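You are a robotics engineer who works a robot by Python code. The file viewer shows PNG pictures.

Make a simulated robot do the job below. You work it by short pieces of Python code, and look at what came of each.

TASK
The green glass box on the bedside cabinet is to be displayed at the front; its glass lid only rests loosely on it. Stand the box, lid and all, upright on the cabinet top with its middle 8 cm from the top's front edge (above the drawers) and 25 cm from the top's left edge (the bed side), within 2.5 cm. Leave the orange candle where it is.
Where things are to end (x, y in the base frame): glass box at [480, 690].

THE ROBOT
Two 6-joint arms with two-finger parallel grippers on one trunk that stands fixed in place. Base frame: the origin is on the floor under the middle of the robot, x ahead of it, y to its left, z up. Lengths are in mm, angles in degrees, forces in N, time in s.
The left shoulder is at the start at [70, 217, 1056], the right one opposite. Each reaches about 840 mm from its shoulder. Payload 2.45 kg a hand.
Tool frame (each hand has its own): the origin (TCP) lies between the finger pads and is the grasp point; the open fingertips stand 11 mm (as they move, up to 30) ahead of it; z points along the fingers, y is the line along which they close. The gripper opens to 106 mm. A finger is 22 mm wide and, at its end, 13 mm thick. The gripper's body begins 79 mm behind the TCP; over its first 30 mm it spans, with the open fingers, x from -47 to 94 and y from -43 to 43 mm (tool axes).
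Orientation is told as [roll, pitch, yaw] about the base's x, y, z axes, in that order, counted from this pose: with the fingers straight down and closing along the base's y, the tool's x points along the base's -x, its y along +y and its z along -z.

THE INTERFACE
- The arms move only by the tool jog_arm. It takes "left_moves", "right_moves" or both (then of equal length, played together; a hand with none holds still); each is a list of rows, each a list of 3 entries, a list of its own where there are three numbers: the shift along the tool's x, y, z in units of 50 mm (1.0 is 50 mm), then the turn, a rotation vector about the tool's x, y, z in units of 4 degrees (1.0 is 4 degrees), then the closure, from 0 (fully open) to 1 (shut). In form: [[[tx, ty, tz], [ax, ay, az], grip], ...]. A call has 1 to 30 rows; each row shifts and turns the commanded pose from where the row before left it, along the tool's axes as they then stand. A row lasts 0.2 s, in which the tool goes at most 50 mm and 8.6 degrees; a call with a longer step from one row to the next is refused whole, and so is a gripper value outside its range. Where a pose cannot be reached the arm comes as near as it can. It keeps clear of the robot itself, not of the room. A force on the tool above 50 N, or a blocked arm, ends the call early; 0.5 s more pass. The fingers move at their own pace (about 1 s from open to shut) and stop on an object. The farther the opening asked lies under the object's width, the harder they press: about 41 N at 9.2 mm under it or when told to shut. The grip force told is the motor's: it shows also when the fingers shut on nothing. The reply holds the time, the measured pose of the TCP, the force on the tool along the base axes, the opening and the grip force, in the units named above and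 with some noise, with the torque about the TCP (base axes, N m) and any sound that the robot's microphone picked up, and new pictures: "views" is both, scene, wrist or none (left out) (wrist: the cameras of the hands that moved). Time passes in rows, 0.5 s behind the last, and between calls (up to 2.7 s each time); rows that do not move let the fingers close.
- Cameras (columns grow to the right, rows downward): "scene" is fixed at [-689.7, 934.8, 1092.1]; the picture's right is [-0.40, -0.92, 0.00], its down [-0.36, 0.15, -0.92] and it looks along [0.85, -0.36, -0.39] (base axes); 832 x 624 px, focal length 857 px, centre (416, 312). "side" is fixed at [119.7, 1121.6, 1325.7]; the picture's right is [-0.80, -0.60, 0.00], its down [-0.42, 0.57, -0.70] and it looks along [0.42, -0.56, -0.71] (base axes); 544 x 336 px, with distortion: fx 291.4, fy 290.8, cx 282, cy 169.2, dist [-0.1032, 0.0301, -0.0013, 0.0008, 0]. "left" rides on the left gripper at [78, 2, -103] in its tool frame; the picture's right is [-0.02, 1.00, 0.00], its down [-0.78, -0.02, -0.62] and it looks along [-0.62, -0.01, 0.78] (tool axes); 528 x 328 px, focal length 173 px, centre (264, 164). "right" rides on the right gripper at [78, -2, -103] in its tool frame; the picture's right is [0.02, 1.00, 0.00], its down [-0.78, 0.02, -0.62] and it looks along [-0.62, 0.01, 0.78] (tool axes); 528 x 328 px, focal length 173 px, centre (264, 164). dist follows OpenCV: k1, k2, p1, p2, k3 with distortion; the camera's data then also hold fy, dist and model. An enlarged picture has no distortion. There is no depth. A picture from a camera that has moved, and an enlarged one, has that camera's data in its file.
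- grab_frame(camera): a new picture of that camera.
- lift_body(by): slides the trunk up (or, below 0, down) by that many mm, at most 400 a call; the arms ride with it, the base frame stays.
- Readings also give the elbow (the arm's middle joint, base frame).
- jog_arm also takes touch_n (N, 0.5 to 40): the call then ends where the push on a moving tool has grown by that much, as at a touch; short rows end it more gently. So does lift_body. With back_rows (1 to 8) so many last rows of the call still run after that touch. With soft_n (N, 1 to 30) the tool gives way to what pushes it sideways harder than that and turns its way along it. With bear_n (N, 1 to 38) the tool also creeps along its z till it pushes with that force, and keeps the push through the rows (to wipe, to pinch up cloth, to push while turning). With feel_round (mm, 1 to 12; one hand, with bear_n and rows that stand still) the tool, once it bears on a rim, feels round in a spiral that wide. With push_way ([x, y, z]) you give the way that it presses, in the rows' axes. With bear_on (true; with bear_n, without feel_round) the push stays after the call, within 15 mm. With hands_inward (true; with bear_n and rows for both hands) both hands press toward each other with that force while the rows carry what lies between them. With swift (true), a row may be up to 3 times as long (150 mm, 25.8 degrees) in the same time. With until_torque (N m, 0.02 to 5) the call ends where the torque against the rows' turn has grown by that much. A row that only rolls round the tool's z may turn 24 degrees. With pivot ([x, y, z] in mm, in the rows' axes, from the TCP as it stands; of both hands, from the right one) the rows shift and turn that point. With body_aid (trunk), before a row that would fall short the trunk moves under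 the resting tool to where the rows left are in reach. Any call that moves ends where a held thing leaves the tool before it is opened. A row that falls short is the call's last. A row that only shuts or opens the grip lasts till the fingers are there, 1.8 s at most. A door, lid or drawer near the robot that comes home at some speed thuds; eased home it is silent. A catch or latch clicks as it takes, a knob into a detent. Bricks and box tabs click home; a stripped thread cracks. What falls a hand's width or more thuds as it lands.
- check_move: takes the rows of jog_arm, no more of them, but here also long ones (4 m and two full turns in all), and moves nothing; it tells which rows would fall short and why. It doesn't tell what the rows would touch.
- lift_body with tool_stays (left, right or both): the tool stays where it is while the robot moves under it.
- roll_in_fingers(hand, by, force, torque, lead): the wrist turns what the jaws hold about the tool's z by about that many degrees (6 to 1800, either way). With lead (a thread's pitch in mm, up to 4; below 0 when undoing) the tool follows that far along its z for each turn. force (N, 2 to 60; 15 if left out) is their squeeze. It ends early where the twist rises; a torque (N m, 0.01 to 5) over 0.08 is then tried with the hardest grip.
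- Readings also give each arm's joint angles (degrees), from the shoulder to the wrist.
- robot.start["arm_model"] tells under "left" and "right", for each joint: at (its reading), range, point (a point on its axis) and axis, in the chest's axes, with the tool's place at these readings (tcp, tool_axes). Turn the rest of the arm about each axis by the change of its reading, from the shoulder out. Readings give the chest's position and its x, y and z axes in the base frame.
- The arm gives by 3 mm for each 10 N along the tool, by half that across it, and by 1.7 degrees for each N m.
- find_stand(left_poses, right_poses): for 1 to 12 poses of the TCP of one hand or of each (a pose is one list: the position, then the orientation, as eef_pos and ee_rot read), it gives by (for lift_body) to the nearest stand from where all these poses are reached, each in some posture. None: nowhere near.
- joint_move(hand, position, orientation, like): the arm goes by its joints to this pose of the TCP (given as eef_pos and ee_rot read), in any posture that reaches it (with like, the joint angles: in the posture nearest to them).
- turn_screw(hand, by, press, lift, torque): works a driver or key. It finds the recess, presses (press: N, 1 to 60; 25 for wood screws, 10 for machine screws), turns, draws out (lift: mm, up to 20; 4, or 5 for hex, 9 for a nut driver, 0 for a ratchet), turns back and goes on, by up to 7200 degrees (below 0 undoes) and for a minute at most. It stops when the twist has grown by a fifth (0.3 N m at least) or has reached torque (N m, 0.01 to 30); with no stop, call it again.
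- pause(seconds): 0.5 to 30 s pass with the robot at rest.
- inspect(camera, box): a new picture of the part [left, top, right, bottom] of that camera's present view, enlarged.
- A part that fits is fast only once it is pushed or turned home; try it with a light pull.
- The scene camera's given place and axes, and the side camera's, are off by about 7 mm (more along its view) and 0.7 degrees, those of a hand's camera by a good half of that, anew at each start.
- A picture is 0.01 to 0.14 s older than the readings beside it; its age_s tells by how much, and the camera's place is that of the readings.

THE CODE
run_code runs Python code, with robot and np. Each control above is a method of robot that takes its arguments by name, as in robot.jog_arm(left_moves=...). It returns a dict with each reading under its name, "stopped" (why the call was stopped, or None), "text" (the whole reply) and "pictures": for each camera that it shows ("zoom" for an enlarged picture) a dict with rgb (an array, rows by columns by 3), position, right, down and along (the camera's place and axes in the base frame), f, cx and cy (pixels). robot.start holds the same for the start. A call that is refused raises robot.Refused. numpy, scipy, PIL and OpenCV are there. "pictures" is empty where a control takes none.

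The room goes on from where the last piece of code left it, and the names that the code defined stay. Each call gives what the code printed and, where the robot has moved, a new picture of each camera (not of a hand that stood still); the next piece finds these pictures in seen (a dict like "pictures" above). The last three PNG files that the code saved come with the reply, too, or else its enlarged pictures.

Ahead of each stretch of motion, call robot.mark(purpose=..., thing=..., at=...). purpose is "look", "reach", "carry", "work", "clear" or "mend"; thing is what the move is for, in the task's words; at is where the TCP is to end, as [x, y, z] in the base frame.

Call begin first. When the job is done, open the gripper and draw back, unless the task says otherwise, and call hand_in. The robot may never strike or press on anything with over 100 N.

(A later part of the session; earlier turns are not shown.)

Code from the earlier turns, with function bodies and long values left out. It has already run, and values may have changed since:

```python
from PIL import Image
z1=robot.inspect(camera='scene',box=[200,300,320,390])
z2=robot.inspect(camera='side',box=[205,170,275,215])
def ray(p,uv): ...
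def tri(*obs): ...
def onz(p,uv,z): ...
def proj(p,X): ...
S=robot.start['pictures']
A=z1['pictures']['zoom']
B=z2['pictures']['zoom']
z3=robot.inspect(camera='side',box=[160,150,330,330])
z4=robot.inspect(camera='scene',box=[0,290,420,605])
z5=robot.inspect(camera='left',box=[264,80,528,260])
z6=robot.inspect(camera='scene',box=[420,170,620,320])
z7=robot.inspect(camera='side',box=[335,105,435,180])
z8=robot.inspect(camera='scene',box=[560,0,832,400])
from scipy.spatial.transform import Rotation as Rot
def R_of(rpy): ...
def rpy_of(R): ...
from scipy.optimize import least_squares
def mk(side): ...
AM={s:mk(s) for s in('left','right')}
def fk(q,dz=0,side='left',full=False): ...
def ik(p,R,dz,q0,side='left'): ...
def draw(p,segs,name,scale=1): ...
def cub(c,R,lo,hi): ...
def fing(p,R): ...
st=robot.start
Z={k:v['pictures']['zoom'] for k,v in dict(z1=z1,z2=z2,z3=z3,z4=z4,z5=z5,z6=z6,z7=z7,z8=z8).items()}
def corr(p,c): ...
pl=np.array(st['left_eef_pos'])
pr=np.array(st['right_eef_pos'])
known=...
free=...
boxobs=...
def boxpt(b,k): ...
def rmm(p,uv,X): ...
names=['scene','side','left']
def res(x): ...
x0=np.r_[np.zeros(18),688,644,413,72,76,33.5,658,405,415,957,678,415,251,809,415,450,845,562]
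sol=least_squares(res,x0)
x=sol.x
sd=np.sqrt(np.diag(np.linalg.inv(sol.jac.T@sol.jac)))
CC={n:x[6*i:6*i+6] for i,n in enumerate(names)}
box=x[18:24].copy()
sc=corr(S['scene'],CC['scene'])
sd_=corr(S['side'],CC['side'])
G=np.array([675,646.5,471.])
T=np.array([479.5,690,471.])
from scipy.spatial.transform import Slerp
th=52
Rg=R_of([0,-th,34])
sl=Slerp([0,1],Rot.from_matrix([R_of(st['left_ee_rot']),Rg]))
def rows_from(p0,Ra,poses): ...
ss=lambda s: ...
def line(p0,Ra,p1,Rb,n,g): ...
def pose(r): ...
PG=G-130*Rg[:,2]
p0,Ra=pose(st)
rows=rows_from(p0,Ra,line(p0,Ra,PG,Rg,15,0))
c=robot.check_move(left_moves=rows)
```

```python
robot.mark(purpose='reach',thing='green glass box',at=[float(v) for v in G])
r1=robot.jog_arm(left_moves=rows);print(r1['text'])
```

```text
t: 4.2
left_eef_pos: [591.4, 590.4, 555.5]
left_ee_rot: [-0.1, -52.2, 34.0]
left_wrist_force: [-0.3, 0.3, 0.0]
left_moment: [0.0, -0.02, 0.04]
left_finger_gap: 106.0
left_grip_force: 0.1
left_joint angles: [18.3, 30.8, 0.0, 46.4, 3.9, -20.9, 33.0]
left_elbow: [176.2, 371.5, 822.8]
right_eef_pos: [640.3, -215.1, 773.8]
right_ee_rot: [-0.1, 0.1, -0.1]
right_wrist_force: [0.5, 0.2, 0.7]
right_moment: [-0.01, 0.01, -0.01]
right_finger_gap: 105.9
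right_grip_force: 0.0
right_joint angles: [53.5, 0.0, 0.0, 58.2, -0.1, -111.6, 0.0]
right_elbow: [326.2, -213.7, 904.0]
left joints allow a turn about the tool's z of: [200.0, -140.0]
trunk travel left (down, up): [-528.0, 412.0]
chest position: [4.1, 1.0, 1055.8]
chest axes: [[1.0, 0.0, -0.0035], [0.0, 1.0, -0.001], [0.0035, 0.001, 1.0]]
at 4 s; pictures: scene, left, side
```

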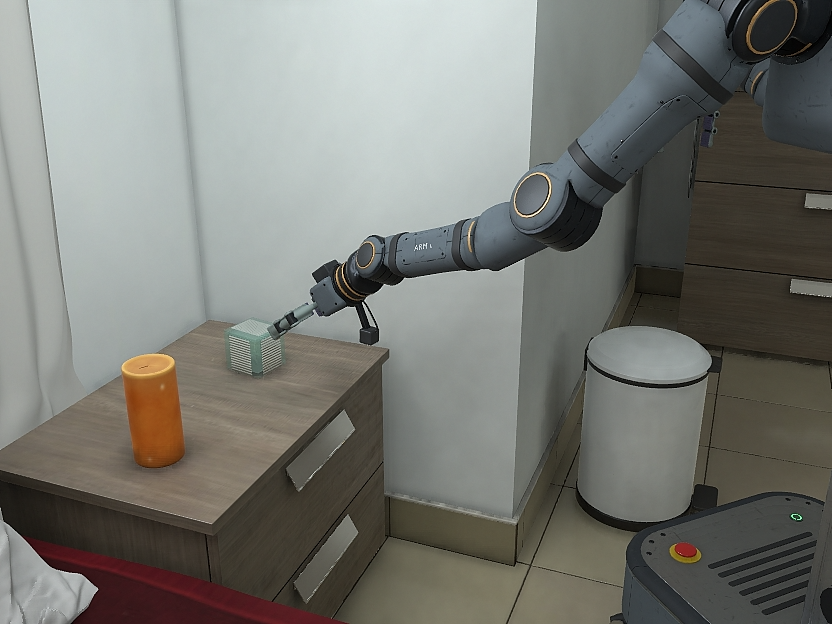

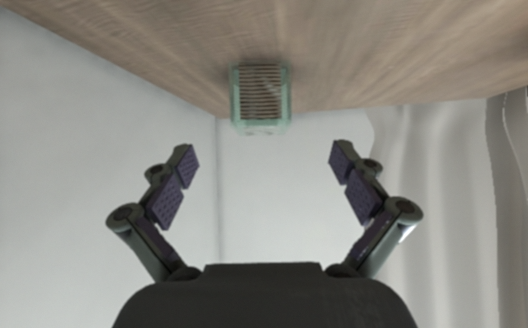

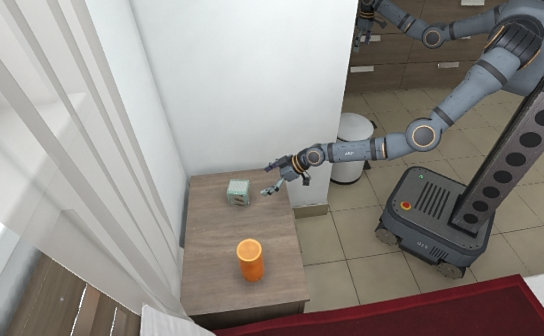

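```python
r2=robot.lift_body(by=-225,tool_stays='left');print(r2['text'])
za=robot.inspect(camera='left',box=[180,50,340,150])['pictures']['zoom']
zb=robot.inspect(camera='scene',box=[200,250,400,400])['pictures']['zoom']
zc=robot.inspect(camera='side',box=[215,145,320,215])['pictures']['zoom']
def boxsegs(b):
    return cub([b[0],b[1],b[2]],Rot.from_euler('z',b[5],degrees=True).as_matrix(),[-b[3]/2,-b[3]/2,0],[b[3]/2,b[3]/2,b[4]])
p,R=pose(r2);segs=boxsegs(box)+fing(p,R)
draw(za,segs,'a.png',1.6);draw(corr(zb,CC['scene']),segs,'b.png');draw(corr(zc,CC['side']),segs,'c.png',1.6)
```

```text
t: 8.3
left_eef_pos: [590.0, 590.1, 555.7]
left_ee_rot: [0.0, -52.1, 34.0]
left_wrist_force: [0.2, 0.4, 0.5]
left_moment: [-0.02, -0.03, 0.02]
left_finger_gap: 106.0
left_grip_force: 0.0
left_joint angles: [8.6, 54.9, 0.0, 88.0, 23.4, -54.3, 40.8]
left_elbow: [126.0, 460.3, 668.4]
right_eef_pos: [640.3, -215.6, 549.0]
right_ee_rot: [-0.1, 0.1, -0.1]
right_wrist_force: [0.5, 0.2, -0.8]
right_moment: [-0.05, -0.01, 0.01]
right_finger_gap: 105.9
right_grip_force: 0.0
right_joint angles: [53.7, 0.0, 0.0, 57.6, -0.1, -111.2, 0.0]
right_elbow: [324.8, -217.1, 675.5]
trunk travel left (down, up): [-303.0, 637.0]
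chest position: [3.0, 1.0, 830.9]
chest axes: [[1.0, 0.0, -0.0034], [0.0, 1.0, -0.0012], [0.0034, 0.0012, 1.0]]
at 8 s; pictures: scene, right, side, a.png, b.png, c.png
```

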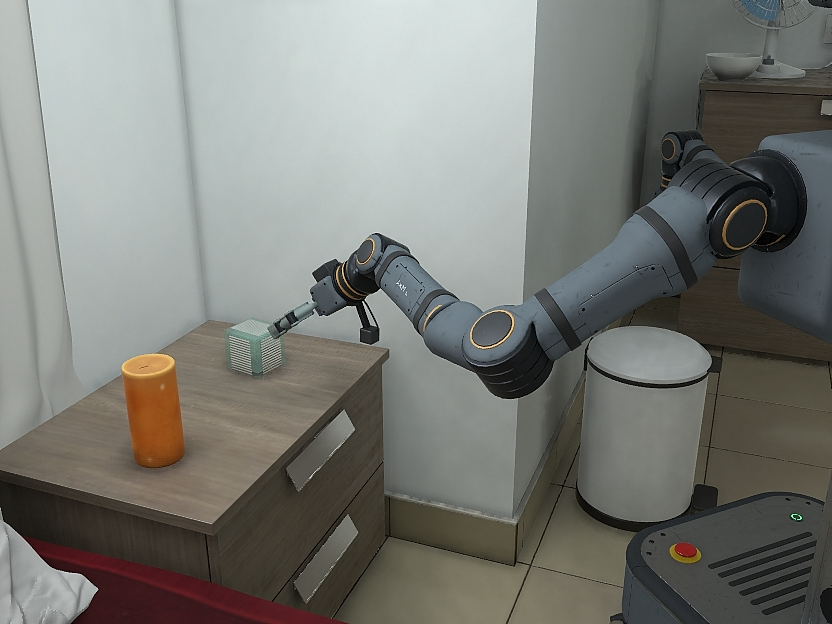

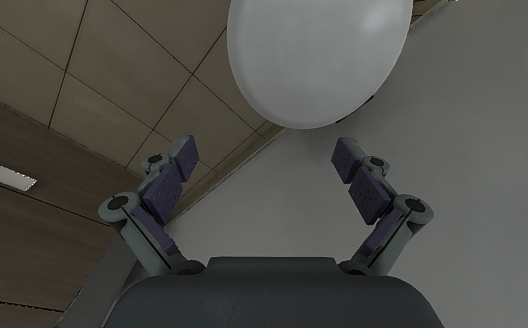

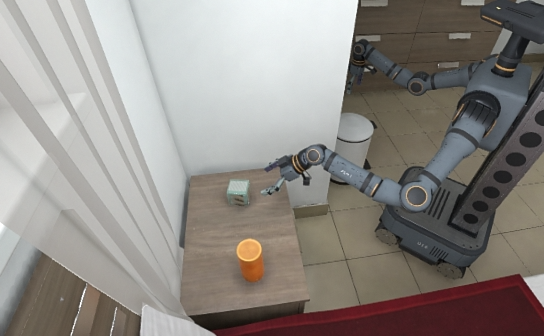

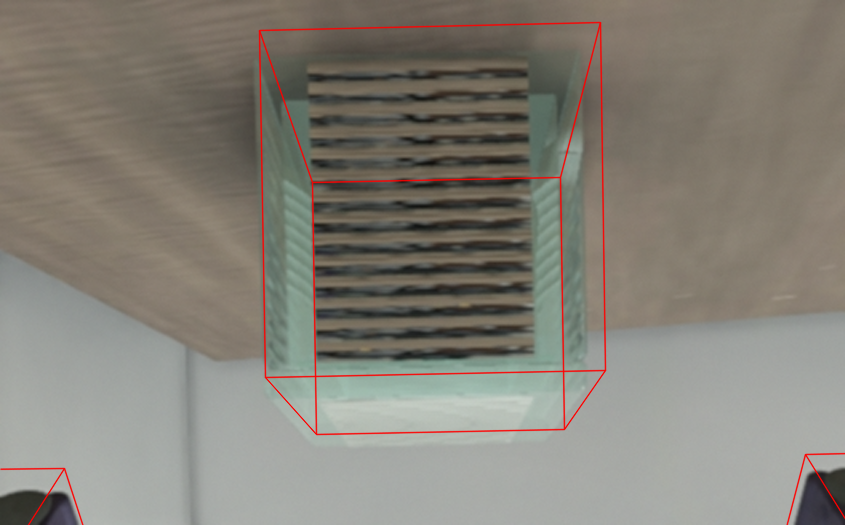

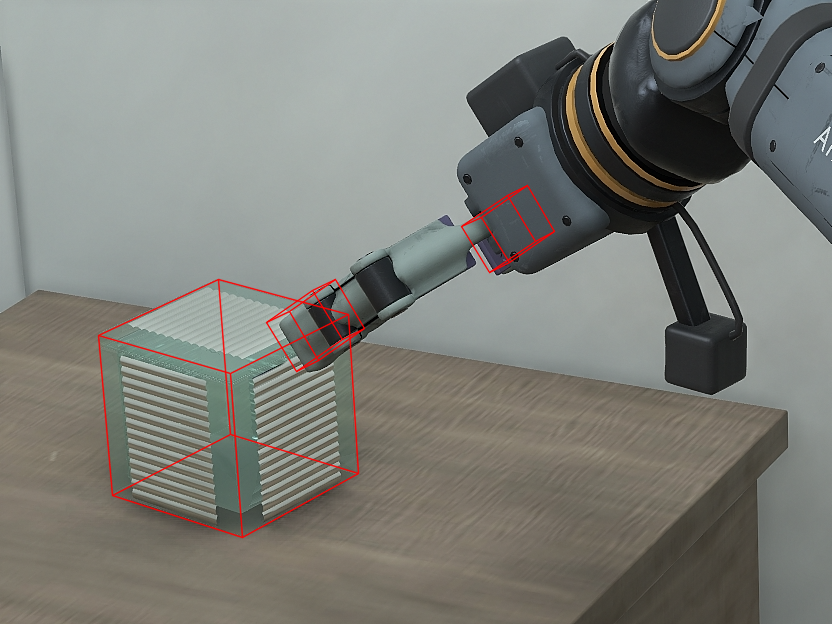

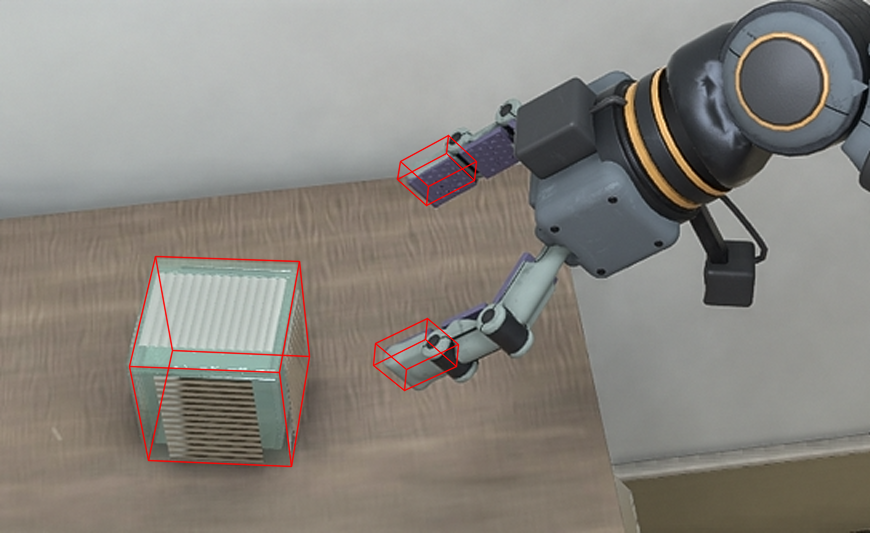

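```python
p2,R2=pose(r2)
for s in(1,-1):
    X=p2+R2@np.array([0,s*59,11]);known+=[('scene',zb,proj(zb,X)+[8,3],X,1.0),('side',zc,proj(zc,X)+[4.5,.8],X,1.0)]
wobs=[((255,55),(-1,-1,0)),((582,48),(-1,1,0)),((263,400),(-1,-1,1)),((588,393),(-1,1,1)),((313,447),(1,-1,1)),((552,441),(1,1,1))]
def res2(x):
    r=list(res(x));c=x[12:18];M=R2@R_of(st['left_ee_rot']).T
    c2=np.r_[M@c[:3],M@c[3:]]
    for uv,k in wobs:r+=list(rmm(corr(za,c2),np.array(uv)/1.6,boxpt(x[18:24],k))/.8)
    return np.array(r)
sol=least_squares(res2,x);x2=sol.x;sd=np.sqrt(np.diag(np.linalg.inv(sol.jac.T@sol.jac)))
print(x2[:18].reshape(3,6).round(2));print('box',x2[18:24].round(1),sd[18:24].round(1));print(x2[24:].reshape(-1,3).round(1));print(sol.fun.round(1))
CC={n:x2[6*i:6*i+6] for i,n in enumerate(names)};box=x2[18:24].copy()
zd=robot.inspect(camera='left',box=[140,100,390,255])['pictures']['zoom']
M=R2@R_of(st['left_ee_rot']).T;c=CC['left']
draw(corr(zd,np.r_[M@c[:3],M@c[3:]]),boxsegs(box)+fing(p2,R2),'a.png',1.8)
```

```text
[[ -6.95  12.89  10.9   -1.06   0.11  -0.13]
 [  5.56   7.49  15.58   0.16   0.99   0.32]
 [-17.24  -0.75  -5.64   0.09  -0.24  -0.18]]
box [683.5 648.4 420.9  73.7  76.6  34.4] [1.3 0.8 1.2 0.4 0.5 0.3]
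[[657.8 403.  421. ]
 [936.1 686.  420.6]
 [243.  812.6 421.1]
 [444.3 850.9 570.1]]
[-1.4  2.6  2.2 -2.1  0.2 -0.3  1.1  1.5  3.1  0.3  2.   0.6 -6.3 -0.3 -2.   0.3 -0.9 -0.7  1.3 -5.2  0.5 -0.1  2.5  0.5 -0.1 -3.7  0.4  0.8  1.8  1.3 -4.7
  8.6  0.6 -6.3 -5.7 10.4  0.8 -6.2 -0.1  2.   0.8  1.7 -0.9  3.2  0.2 -0.6 -2.4  0.9  0.8 -0.5  1.   1.4 -1.2  0.   0.4  1.3 -0.8 -0.8  1.3  0.8 -2.1  2.3
 -3.1  1.6 -2.1 -0.8 -0.9  0.5  0.1  0.  -0.9  1.1  2.5  0.1 -0.5 -1.8  0.  -2.4  2.   2.4  1.1 -1.3  1.9 -0.   0.8 -0.5 -0.2 -0.1 -1.2 -0.5 -1.5  0.8 -0.8
  0.6 -0.6]
at 8 s; pictures: a.png
```

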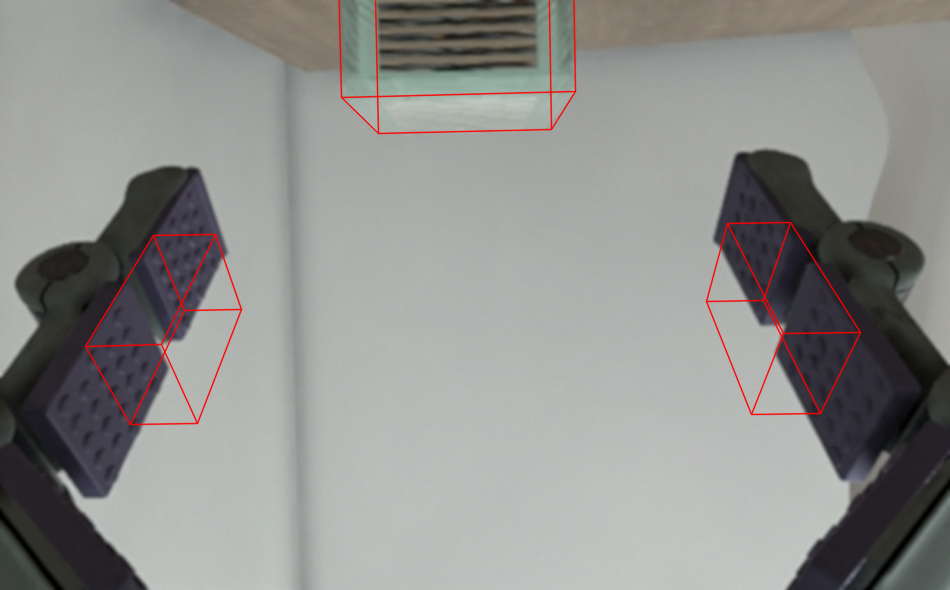

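```python
known=known[:6];C1={n:x[6*i:6*i+6] for i,n in enumerate(names)}
for s in(1,-1):
    X=p2+R2@np.array([0,s*59,11]);known+=[('scene',zb,proj(corr(zb,C1['scene']),X)+[8,3],X,1.0),('side',zc,proj(corr(zc,C1['side']),X)+[4.5,.8],X,1.0)]
fobs=[((197,168),(10,-53,11)),((227,252),(-10,-53,11)),((737,153),(10,53,11)),((714,240),(-10,53,11))]
def res3(x):
    r=list(res2(x));c=x[12:18];c2=np.r_[M@c[:3],M@c[3:]]
    for uv,k in fobs:r+=list(rmm(corr(zd,c2),np.array(uv)/1.8,p2+R2@np.array(k))/1.)
    return np.array(r)
sol=least_squares(res3,x);x2=sol.x;sd=np.sqrt(np.diag(np.linalg.inv(sol.jac.T@sol.jac)))
print(x2[:18].reshape(3,6).round(2));print('box',x2[18:24].round(1),sd[18:24].round(1));print(x2[24:].reshape(-1,3).round(1));print(sol.fun.round(1))
CC={n:x2[6*i:6*i+6] for i,n in enumerate(names)};box=x2[18:24].copy();c=CC['left']
draw(corr(zd,np.r_[M@c[:3],M@c[3:]]),boxsegs(box)+fing(p2,R2),'a.png',1.8)
draw(corr(za,np.r_[M@c[:3],M@c[3:]]),boxsegs(box)+fing(p2,R2),'b.png',1.6)
ze=robot.inspect(camera='scene',box=[215,312,295,382])['pictures']['zoom'];Image.fromarray(ze['rgb']).save('c.png')
```

```text
[[-1.85  5.32  4.91 -0.22 -0.74 -0.4 ]
 [ 0.37  5.66  3.92 -0.05 -0.01 -0.08]
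 [-3.93 -0.66 -1.26  0.38 -0.37 -0.06]]
box [679.8 648.  438.8  72.5  74.4  33.8] [0.8 0.5 0.8 0.4 0.5 0.3]
[[653.8 405.5 438.6]
 [932.8 682.5 438.8]
 [246.2 813.9 438.7]
 [442.3 849.  585.3]]
[-0.4  1.1  1.  -0.4 -1.5 -0.8  0.1  1.1  0.8 -0.1 -0.  -0.2 -1.4 -0.2 -0.5  1.4 -1.3 -0.2  0.6  0.1  0.7 -0.1  0.7  0.2 -0.2 -0.4  0.2  0.3  0.1  0.1 -0.8
  0.1  0.3  0.3 -1.2  0.1 -0.3  0.8 -0.1  0.1  1.4  0.5  0.5  2.1 -0.4  0.2 -0.3 -0.1  0.3 -0.  -0.4 -0.2  0.4 -0.2 -0.1 -0.1  0.1  0.1 -0.1 -0.2  0.8  1.3
 -0.3 -0.1 -0.8 -0.2  0.9  0.3  0.3 -0.  -0.8  0.6  1.   0.2 -1.3 -1.8 -1.3 -2.8  0.   2.7  0.  -0.7  0.3 -0.5  0.1  1.  -0.2 -0.3 -0.7  1.1 -0.8 -0.6 -0.1
  0.7  0.1  0.7  0.5 -0.2 -1.  -1.6  1.2 -1.2 -0.6]
at 8 s; pictures: a.png, b.png, c.png
```

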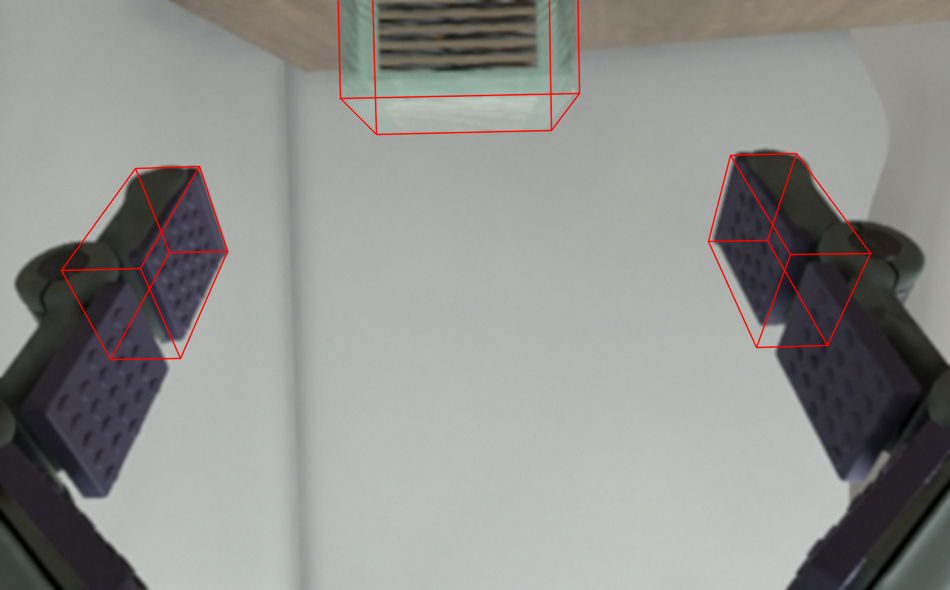

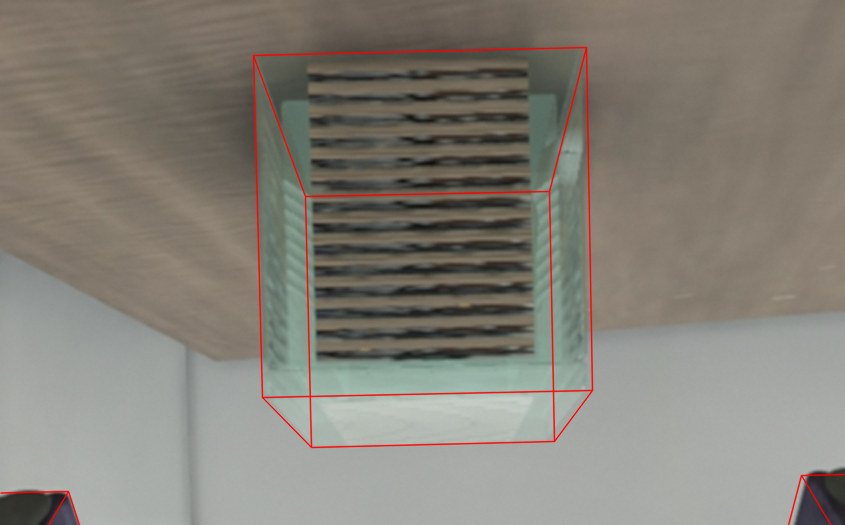

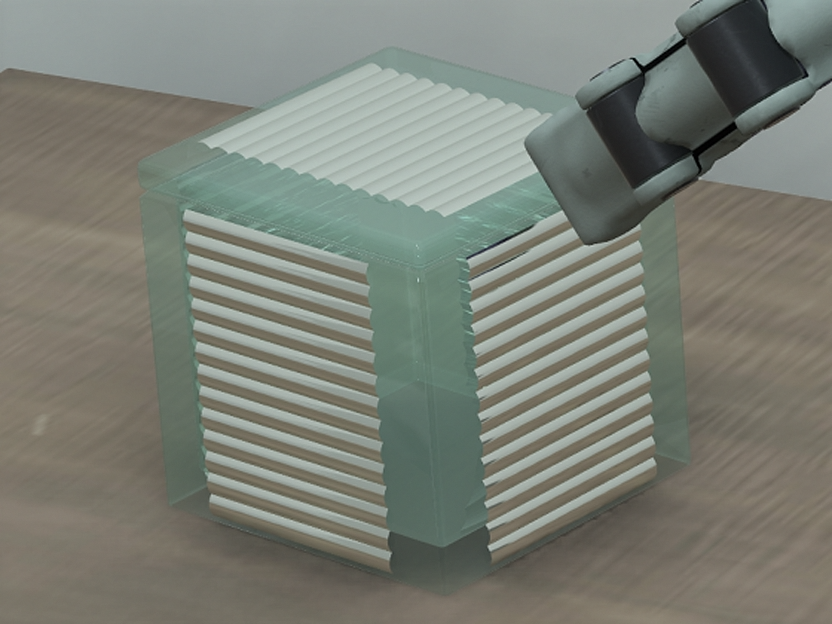

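```python
G=np.array([677.3,646.3,471.]);Rg=R_of([0,-52,33.9])
ps=line(p2,R2,G,Rg,9,0.08)
rows=rows_from(p2,R2,ps)
c=robot.check_move(left_moves=rows);print(c['text'])
if 'every row' in c['text']:
    robot.mark(purpose='reach',thing='green glass box',at=[float(v) for v in G])
    r3=robot.jog_arm(left_moves=rows);print(r3['text'])
    robot.inspect(camera='scene',box=[200,280,360,400]);robot.inspect(camera='side',box=[210,160,295,215])
```

```text
every row is in reach
t: 11.1
left_eef_pos: [678.5, 645.5, 469.4]
left_ee_rot: [-0.1, -52.0, 34.0]
left_wrist_force: [-0.8, -0.1, -0.1]
left_moment: [0.03, 0.03, -0.01]
left_finger_gap: 97.8
left_grip_force: 0.2
left_joint angles: [44.7, 34.4, 0.0, 31.1, 16.5, -30.1, 9.4]
left_elbow: [267.2, 386.3, 678.8]
right_eef_pos: [640.3, -215.8, 548.9]
right_ee_rot: [-0.1, 0.1, -0.1]
right_wrist_force: [-0.3, 0.5, 0.1]
right_moment: [-0.01, -0.04, -0.03]
right_finger_gap: 105.9
right_grip_force: 0.1
right_joint angles: [53.6, 0.0, 0.0, 57.8, -0.1, -111.3, 0.0]
right_elbow: [324.8, -217.1, 675.5]
left joints allow a turn about the tool's z of: [180.0, -160.0]
trunk travel left (down, up): [-303.0, 637.0]
chest position: [3.4, 1.0, 830.8]
chest axes: [[1.0, 0.0, -0.0039], [0.0, 1.0, -0.0012], [0.0039, 0.0012, 1.0]]
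at 11 s; pictures: scene, left, side, 048_zoom.png, 049_zoom.png
```

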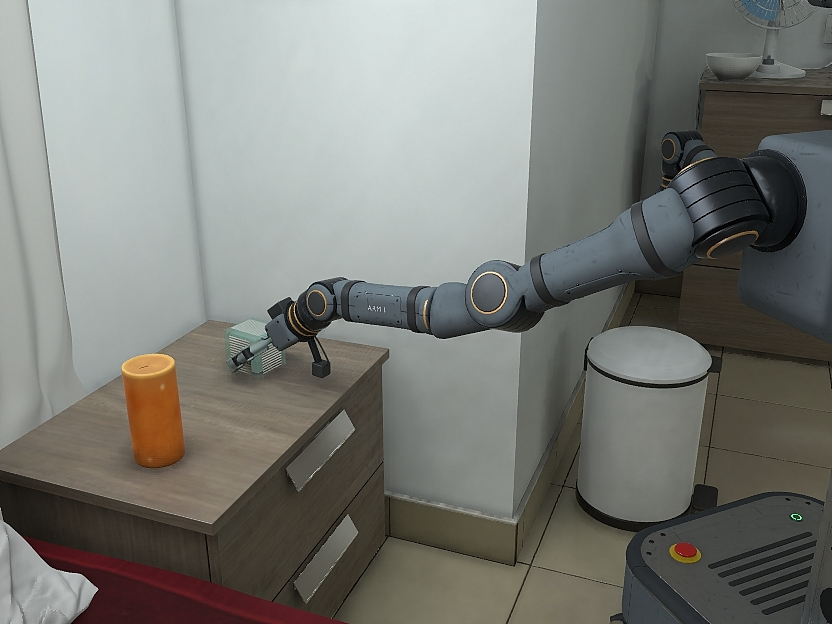

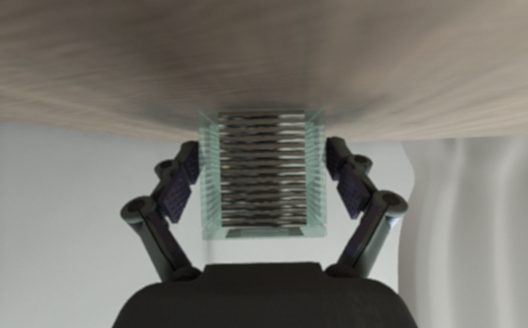

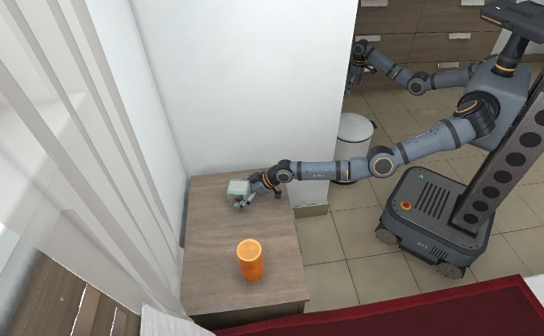

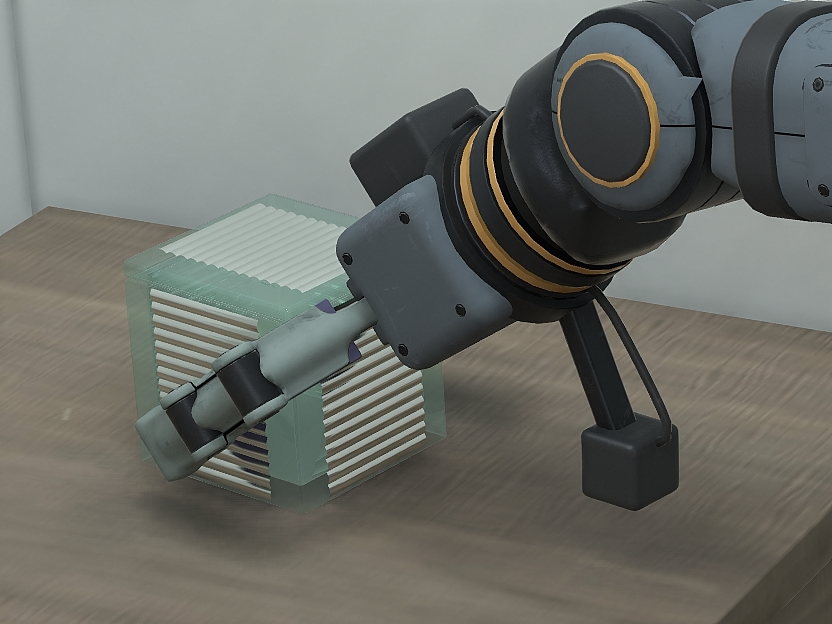

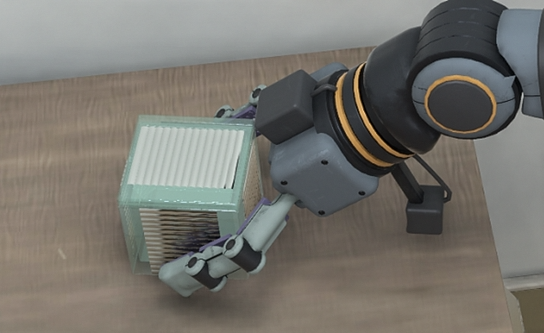

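```python
p3,R3=pose(r3)
Gc=np.array([677.3,646.2,470.7])
rows=rows_from(p3,R3,[(Gc,R3,.2),(Gc,R3,.3),(Gc,R3,.385),(Gc,R3,.385)])
robot.mark(purpose='reach',thing='green glass box',at=[float(v) for v in Gc])
r4=robot.jog_arm(left_moves=rows);print(r4['text'])
robot.inspect(camera='scene',box=[200,280,360,400]);robot.inspect(camera='side',box=[210,160,295,215]);wg=robot.inspect(camera='left',box=[130,90,400,258])
```

```text
t: 12.7
left_eef_pos: [676.7, 646.4, 471.5]
left_ee_rot: [-0.2, -51.9, 34.1]
left_wrist_force: [0.3, -1.4, 0.5]
left_mean force: [0.63, -0.92, 0.41]
left_moment: [-0.03, -0.04, -0.04]
left_finger_gap: 72.0
left_grip_force: 27.2
left_joint angles: [44.4, 34.7, 0.0, 31.8, 17.1, -30.7, 9.1]
left_elbow: [262.9, 383.7, 681.5]
right_eef_pos: [639.9, -215.9, 548.9]
right_ee_rot: [-0.1, 0.1, -0.1]
right_wrist_force: [-0.6, -0.6, -0.3]
right_mean force: [-0.03, 0.01, -0.1]
right_moment: [0.01, -0.01, 0.01]
right_finger_gap: 105.9
right_grip_force: 0.0
right_joint angles: [53.5, 0.0, 0.0, 58.0, -0.1, -111.4, 0.0]
right_elbow: [324.8, -217.1, 675.5]
left joints allow a turn about the tool's z of: [180.0, -160.0]
trunk travel left (down, up): [-303.0, 637.0]
chest position: [3.4, 0.8, 830.9]
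chest axes: [[1.0, -0.0001, -0.0038], [0.0001, 1.0, -0.0009], [0.0038, 0.0009, 1.0]]
at 13 s; pictures: scene, left, side, 052_zoom.png, 053_zoom.png, 054_zoom.png
```

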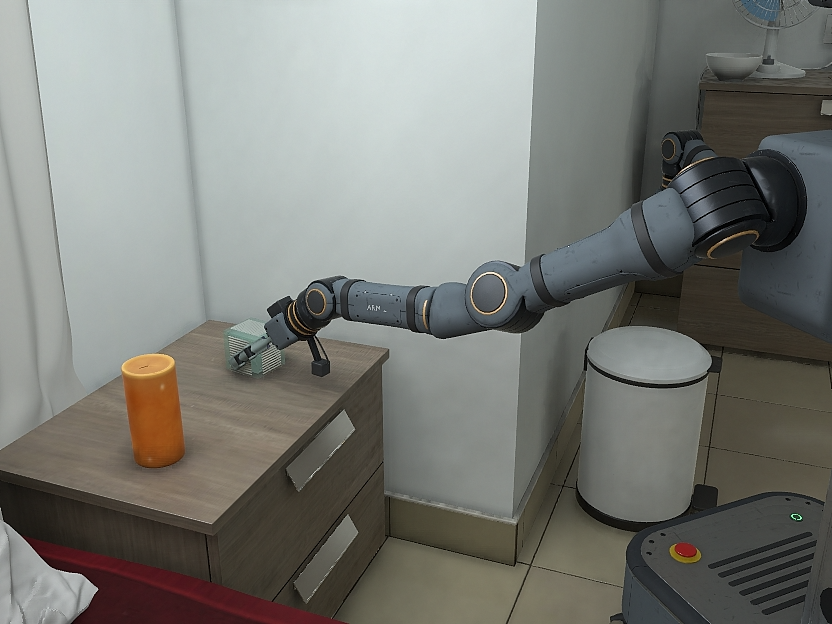

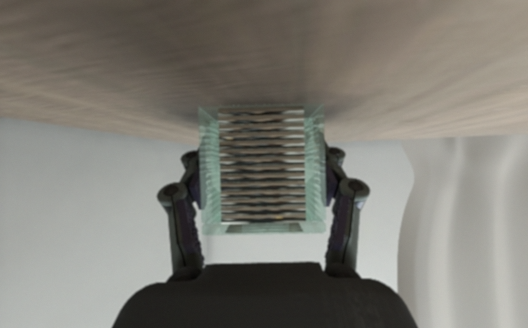

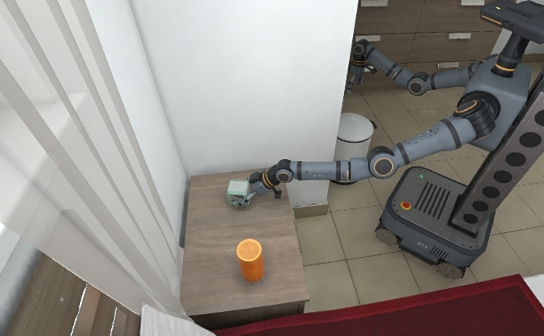

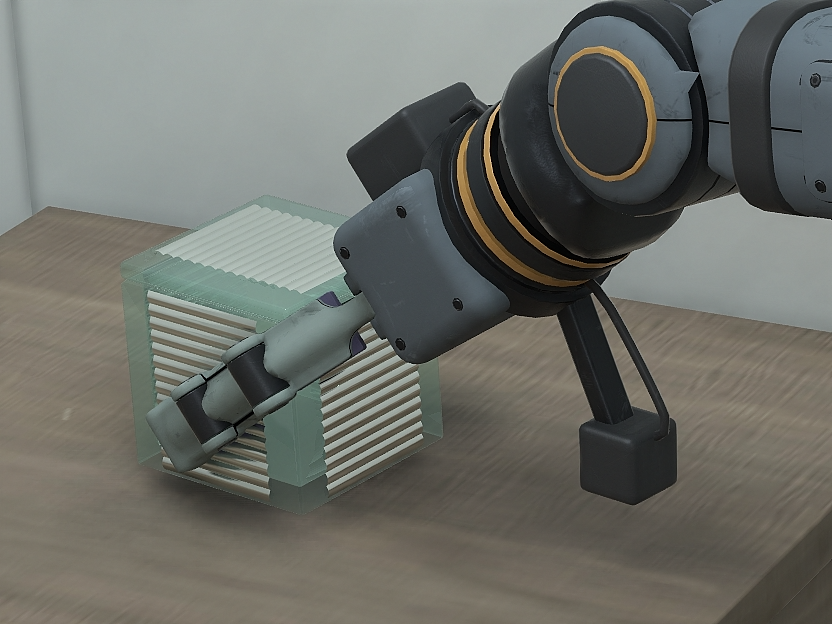

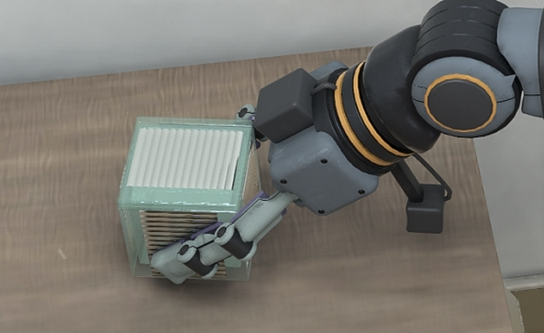

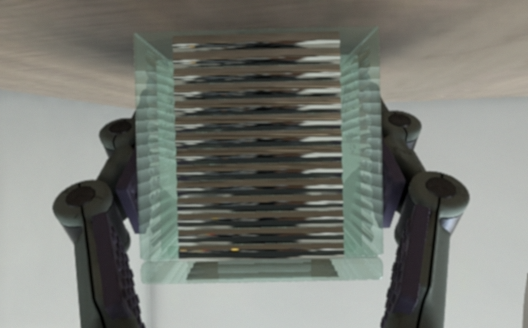

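```python
p4,R4=pose(r4);g=.385
T=np.array([478,688.7,p4[2]]);N=22;ps=[]
for i in range(1,N+1):
    s=i/N;u=ss(np.clip((s-.12)/.86,0,1))
    h=28*ss(min(1,s/.28))-18*ss(np.clip((s-.7)/.3,0,1))
    ps.append((p4+(T-p4)*u+[0,0,h],Rot.from_euler('z',11*u,degrees=True).as_matrix()@R4,g))
q=r4['left_joint angles'];ok=True
for p,R,_ in ps:
    q,e=ik(p,R,-225,q);ok&=e<.5 and q[1]<82
print(q,ok)
rows=rows_from(p4,R4,ps)
c=robot.check_move(left_moves=rows);print(c['text'])
if ok and 'every row' in c['text']:
    robot.mark(purpose='carry',thing='green glass box',at=[float(v) for v in T])
    r5=robot.jog_arm(left_moves=rows);print(r5['text'])
    zb=robot.inspect(camera='scene',box=[180,320,380,470])['pictures']['zoom'];zc=robot.inspect(camera='side',box=[225,190,335,270])['pictures']['zoom'];robot.inspect(camera='left',box=[130,90,400,258])
```

```text
[-20.9  74.2   0.   83.2  21.3 -35.8  75.5] True
every row is in reach
t: 17.7
left_eef_pos: [477.1, 688.2, 480.2]
left_ee_rot: [-0.3, -52.1, 45.2]
left_wrist_force: [-0.2, -0.3, -4.4]
left_moment: [-0.04, -0.02, -0.01]
left_finger_gap: 72.0
left_grip_force: 27.3
left_joint angles: [-25.1, 78.2, 0.0, 84.5, 20.1, -34.6, 82.2]
left_elbow: [70.0, 508.6, 763.5]
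right_eef_pos: [640.0, -215.5, 548.9]
right_ee_rot: [-0.1, 0.1, -0.1]
right_wrist_force: [-0.7, -1.0, -0.5]
right_moment: [0.01, 0.0, -0.03]
right_finger_gap: 105.9
right_grip_force: 0.1
right_joint angles: [53.6, 0.0, 0.0, 57.8, 0.0, -111.3, 0.0]
right_elbow: [324.8, -217.1, 675.5]
left joints allow a turn about the tool's z of: [250.0, -90.0]
trunk travel left (down, up): [-303.0, 637.0]
chest position: [3.2, 1.4, 831.9]
chest axes: [[1.0, 0.0, -0.0034], [0.0, 1.0, -0.0022], [0.0034, 0.0022, 1.0]]
at 18 s; pictures: scene, left, side, 058_zoom.png, 059_zoom.png, 060_zoom.png
```

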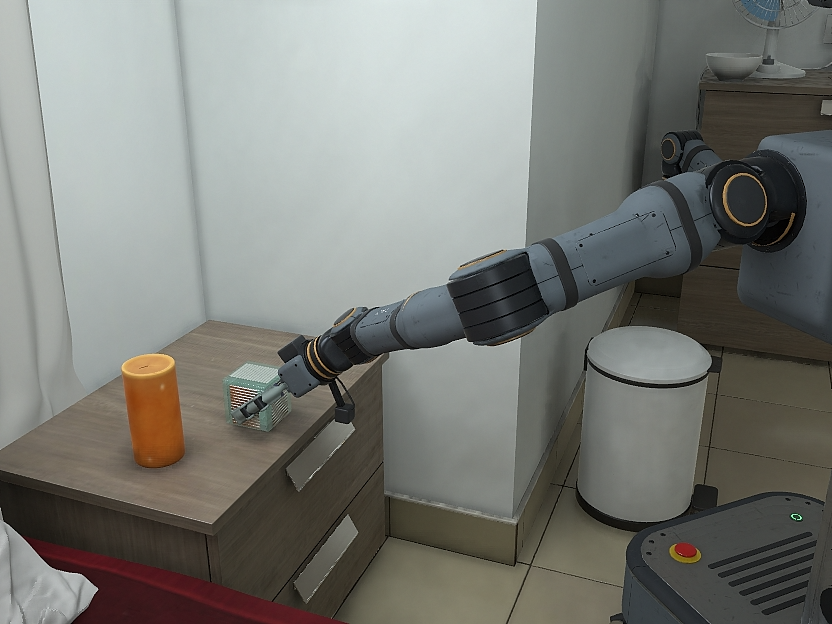

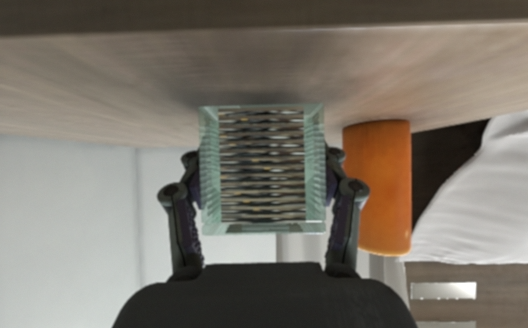

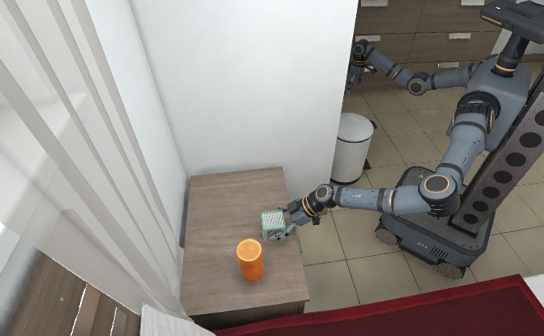

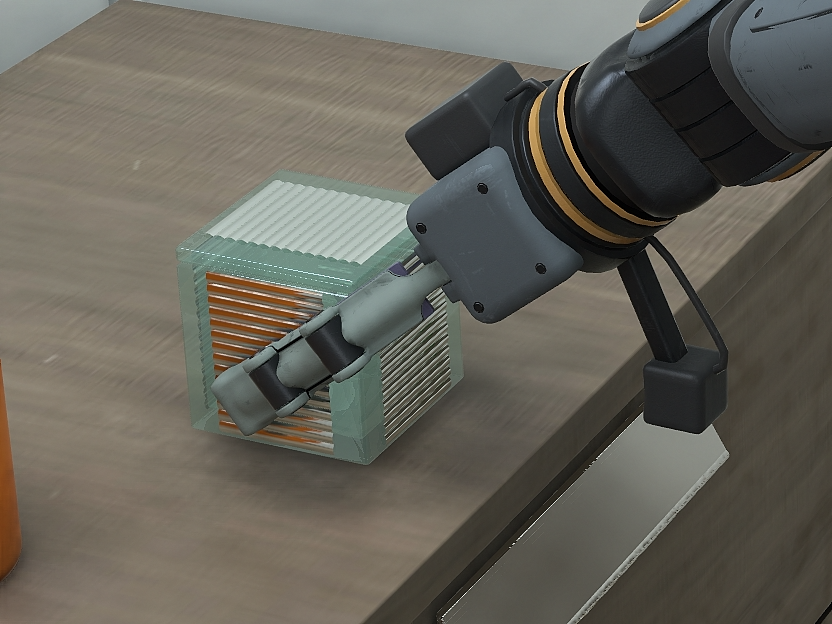

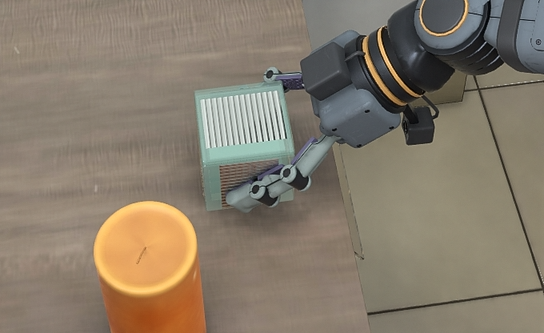

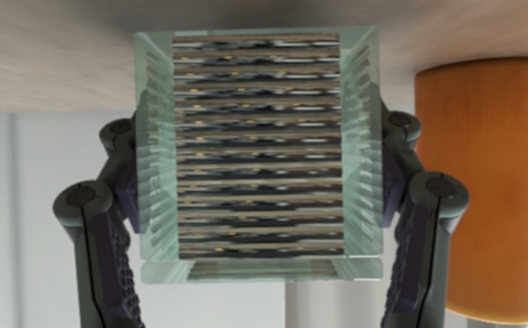

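```python
p5,R5=pose(r5)
d=np.cumsum([2.5,2.5,2,1.5,1.2,1.2,1.2,1.2])
rows=rows_from(p5,R5,[(p5+[.5,.5,-k],R5,g) for k in d])
robot.mark(purpose='carry',thing='green glass box',at=[float(v) for v in T])
r6=robot.jog_arm(left_moves=rows,touch_n=3.5);print(r6['text'])
robot.inspect(camera='scene',box=[180,320,380,470])
p6,R6=pose(r6)
for dvec in ([-70,-70,0],[-70,-70,30],[-85,-85,20],[-85,-85,50],[-50,-50,60]):
    q=r6['left_joint angles']
    print(dvec,[ik(p6+np.array(dvec)*s,R6,-225,q) for s in(.5,1)])
```

```text
t: 19.6
left_eef_pos: [478.0, 690.3, 472.0]
left_ee_rot: [-0.1, -52.1, 45.2]
left_wrist_force: [1.0, 0.4, -2.5]
left_moment: [-0.03, 0.06, 0.03]
left_finger_gap: 72.0
left_grip_force: 27.3
left_joint angles: [-20.9, 73.1, 0.0, 82.9, 19.6, -35.3, 76.0]
left_elbow: [65.1, 501.3, 741.5]
right_eef_pos: [640.0, -215.6, 548.8]
right_ee_rot: [-0.1, 0.1, -0.1]
right_wrist_force: [-0.5, 0.3, -0.4]
right_moment: [0.0, 0.01, 0.01]
right_finger_gap: 105.9
right_grip_force: 0.0
right_joint angles: [53.6, 0.0, 0.0, 57.7, 0.0, -111.3, 0.0]
right_elbow: [324.8, -217.1, 675.5]
left joints allow a turn about the tool's z of: [240.0, -90.0]
trunk travel left (down, up): [-304.0, 636.0]
chest position: [3.2, 1.2, 831.9]
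chest axes: [[1.0, -0.0001, -0.0033], [0.0001, 1.0, -0.0019], [0.0033, 0.0019, 1.0]]
stopped in row 7 (left hand): the force on the tool changed by as much as was asked; the commanded pose now lies on the row's line, as far along as the tool got
[-70, -70, 0] [(array([-41.7,  90. ,   0. ,  92.1,   8.5, -37.4, 111.5]), 12.3), (array([-46. ,  90. ,   0. , 100. ,   2.1, -46.9, 119.2]), 35.0)]
[-70, -70, 30] [(array([-39.7,  90. ,   0. ,  92.4,  11.2, -38.7, 108.2]), 21.4), (array([-41.7,  90. ,   0. , 101.4,   7.2, -50.4, 113.2]), 53.6)]
[-85, -85, 20] [(array([-41.2,  90. ,   0. ,  94. ,   8.8, -40.2, 111.1]), 23.9), (array([-45.3,  90. ,   0. , 104.8,   2.7, -53.9, 118.5]), 55.3)]
[-85, -85, 50] [(array([-39.1,  90. ,   0. ,  94.3,  11.6, -41.7, 107.7]), 32.8), (array([-40.4,  90. ,   0. , 106.5,   8. , -57.9, 112.6]), 72.8)]
[-50, -50, 60] [(array([-36.5,  90. ,   0. ,  90.5,  16.2, -37.6, 102.1]), 22.0), (array([-34.1,  90. ,   0. ,  97.1,  17. , -47.9, 101.4]), 57.2)]
at 20 s; pictures: scene, left, side, 063_zoom.png
```

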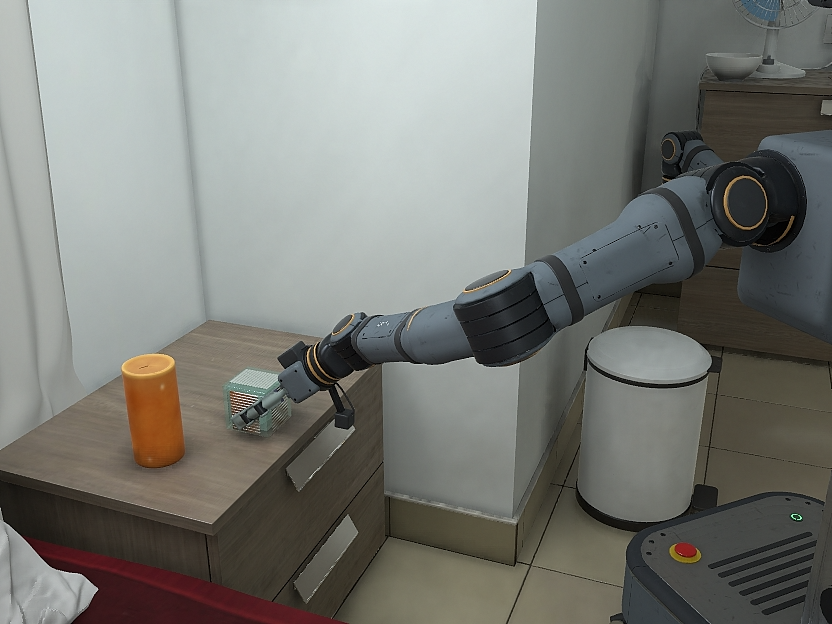

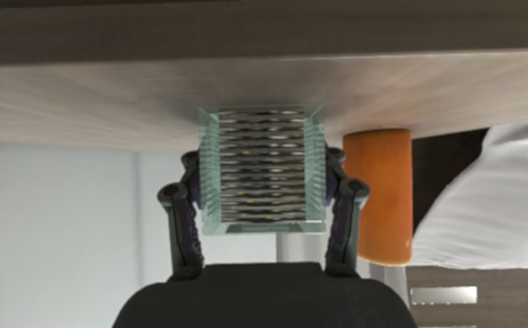

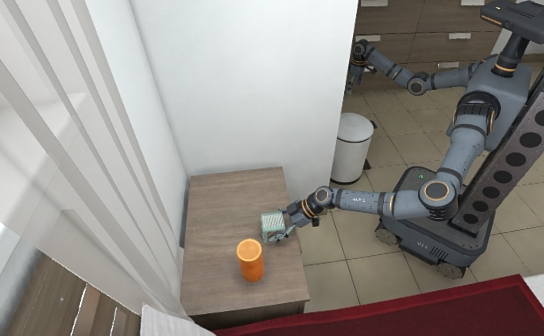

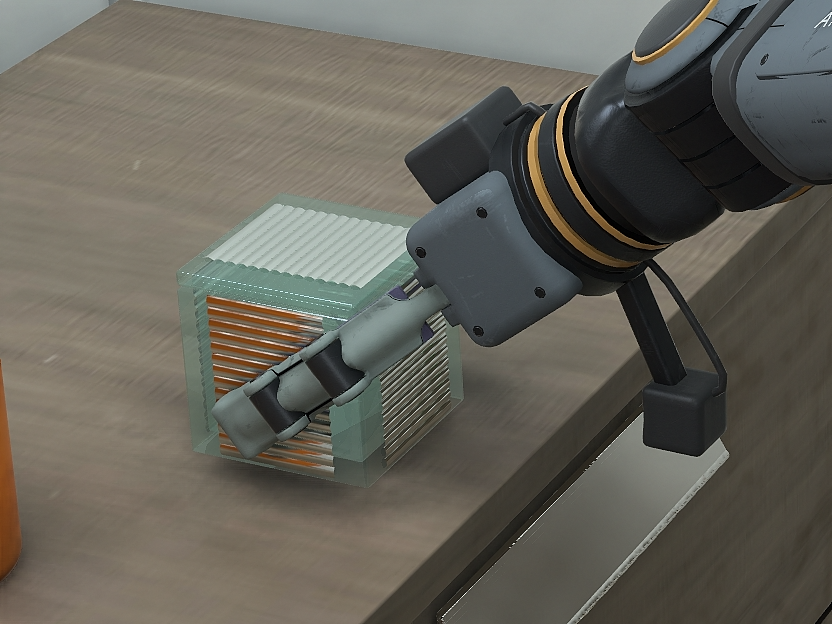

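```python
pe=p6+[0,0,-.7]
rows=rows_from(p6,R6,[(pe,R6,g),(pe,R6,.28),(pe,R6,0)])
robot.mark(purpose='clear',thing='green glass box',at=[float(v) for v in pe+[0,0,170]])
r7=robot.jog_arm(left_moves=rows);print(r7['text'])
if r7['stopped'] is None and r7['left_finger_gap']>100 and np.linalg.norm(r7['left_wrist_force'])<3:
    r8=robot.lift_body(by=170);print(r8['text'])
    zb=robot.inspect(camera='scene',box=[200,355,320,445])['pictures']['zoom'];zc=robot.inspect(camera='side',box=[240,203,310,248])['pictures']['zoom']
    bb=[480,692,box[2],box[3],box[4],45]
    draw(corr(zb,CC['scene']),boxsegs(bb),'a.png');draw(corr(zc,CC['side']),boxsegs(bb),'b.png');Image.fromarray(zb['rgb']).save('c.png')
```

```text
t: 21.3
left_eef_pos: [478.5, 689.9, 471.9]
left_ee_rot: [-0.2, -51.7, 45.0]
left_wrist_force: [-0.1, -0.5, -0.5]
left_mean force: [0.39, 0.2, 0.0]
left_moment: [-0.01, 0.0, 0.0]
left_finger_gap: 105.5
left_grip_force: 0.0
left_joint angles: [-20.0, 72.3, 0.0, 82.5, 20.2, -35.5, 74.4]
left_elbow: [68.8, 500.2, 737.7]
right_eef_pos: [639.9, -215.7, 548.9]
right_ee_rot: [-0.1, 0.1, -0.1]
right_wrist_force: [-0.4, 0.3, 0.0]
right_mean force: [-0.1, -0.18, 0.03]
right_moment: [-0.01, 0.02, 0.02]
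right_finger_gap: 105.9
right_grip_force: 0.1
right_joint angles: [53.6, 0.0, 0.0, 57.7, 0.0, -111.2, 0.0]
right_elbow: [324.8, -217.1, 675.5]
left joints allow a turn about the tool's z of: [240.0, -90.0]
trunk travel left (down, up): [-304.0, 636.0]
chest position: [2.9, 0.9, 832.0]
chest axes: [[1.0, 0.0, -0.003], [0.0, 1.0, -0.0015], [0.003, 0.0015, 1.0]]
t: 24.0
left_eef_pos: [479.0, 689.0, 641.1]
left_ee_rot: [-0.2, -51.7, 45.0]
left_wrist_force: [0.2, 0.6, 0.9]
left_moment: [0.02, -0.01, 0.01]
left_finger_gap: 105.5
left_grip_force: 0.0
left_joint angles: [-20.3, 72.6, 0.0, 82.7, 20.1, -35.5, 74.8]
left_elbow: [66.1, 498.3, 906.5]
right_eef_pos: [639.6, -215.6, 718.2]
right_ee_rot: [-0.1, 0.1, -0.1]
right_wrist_force: [-0.1, -0.1, 0.9]
right_moment: [0.03, 0.0, 0.0]
right_finger_gap: 105.9
right_grip_force: 0.0
right_joint angles: [53.4, 0.0, 0.0, 58.0, 0.0, -111.4, 0.0]
right_elbow: [327.0, -214.7, 848.0]
trunk travel left (down, up): [-474.0, 466.0]
chest position: [3.3, 2.4, 1000.9]
chest axes: [[1.0, 0.0, -0.0031], [0.0, 1.0, -0.0016], [0.0031, 0.0016, 1.0]]
at 24 s; pictures: scene, right, left, side, a.png, b.png, c.png
```

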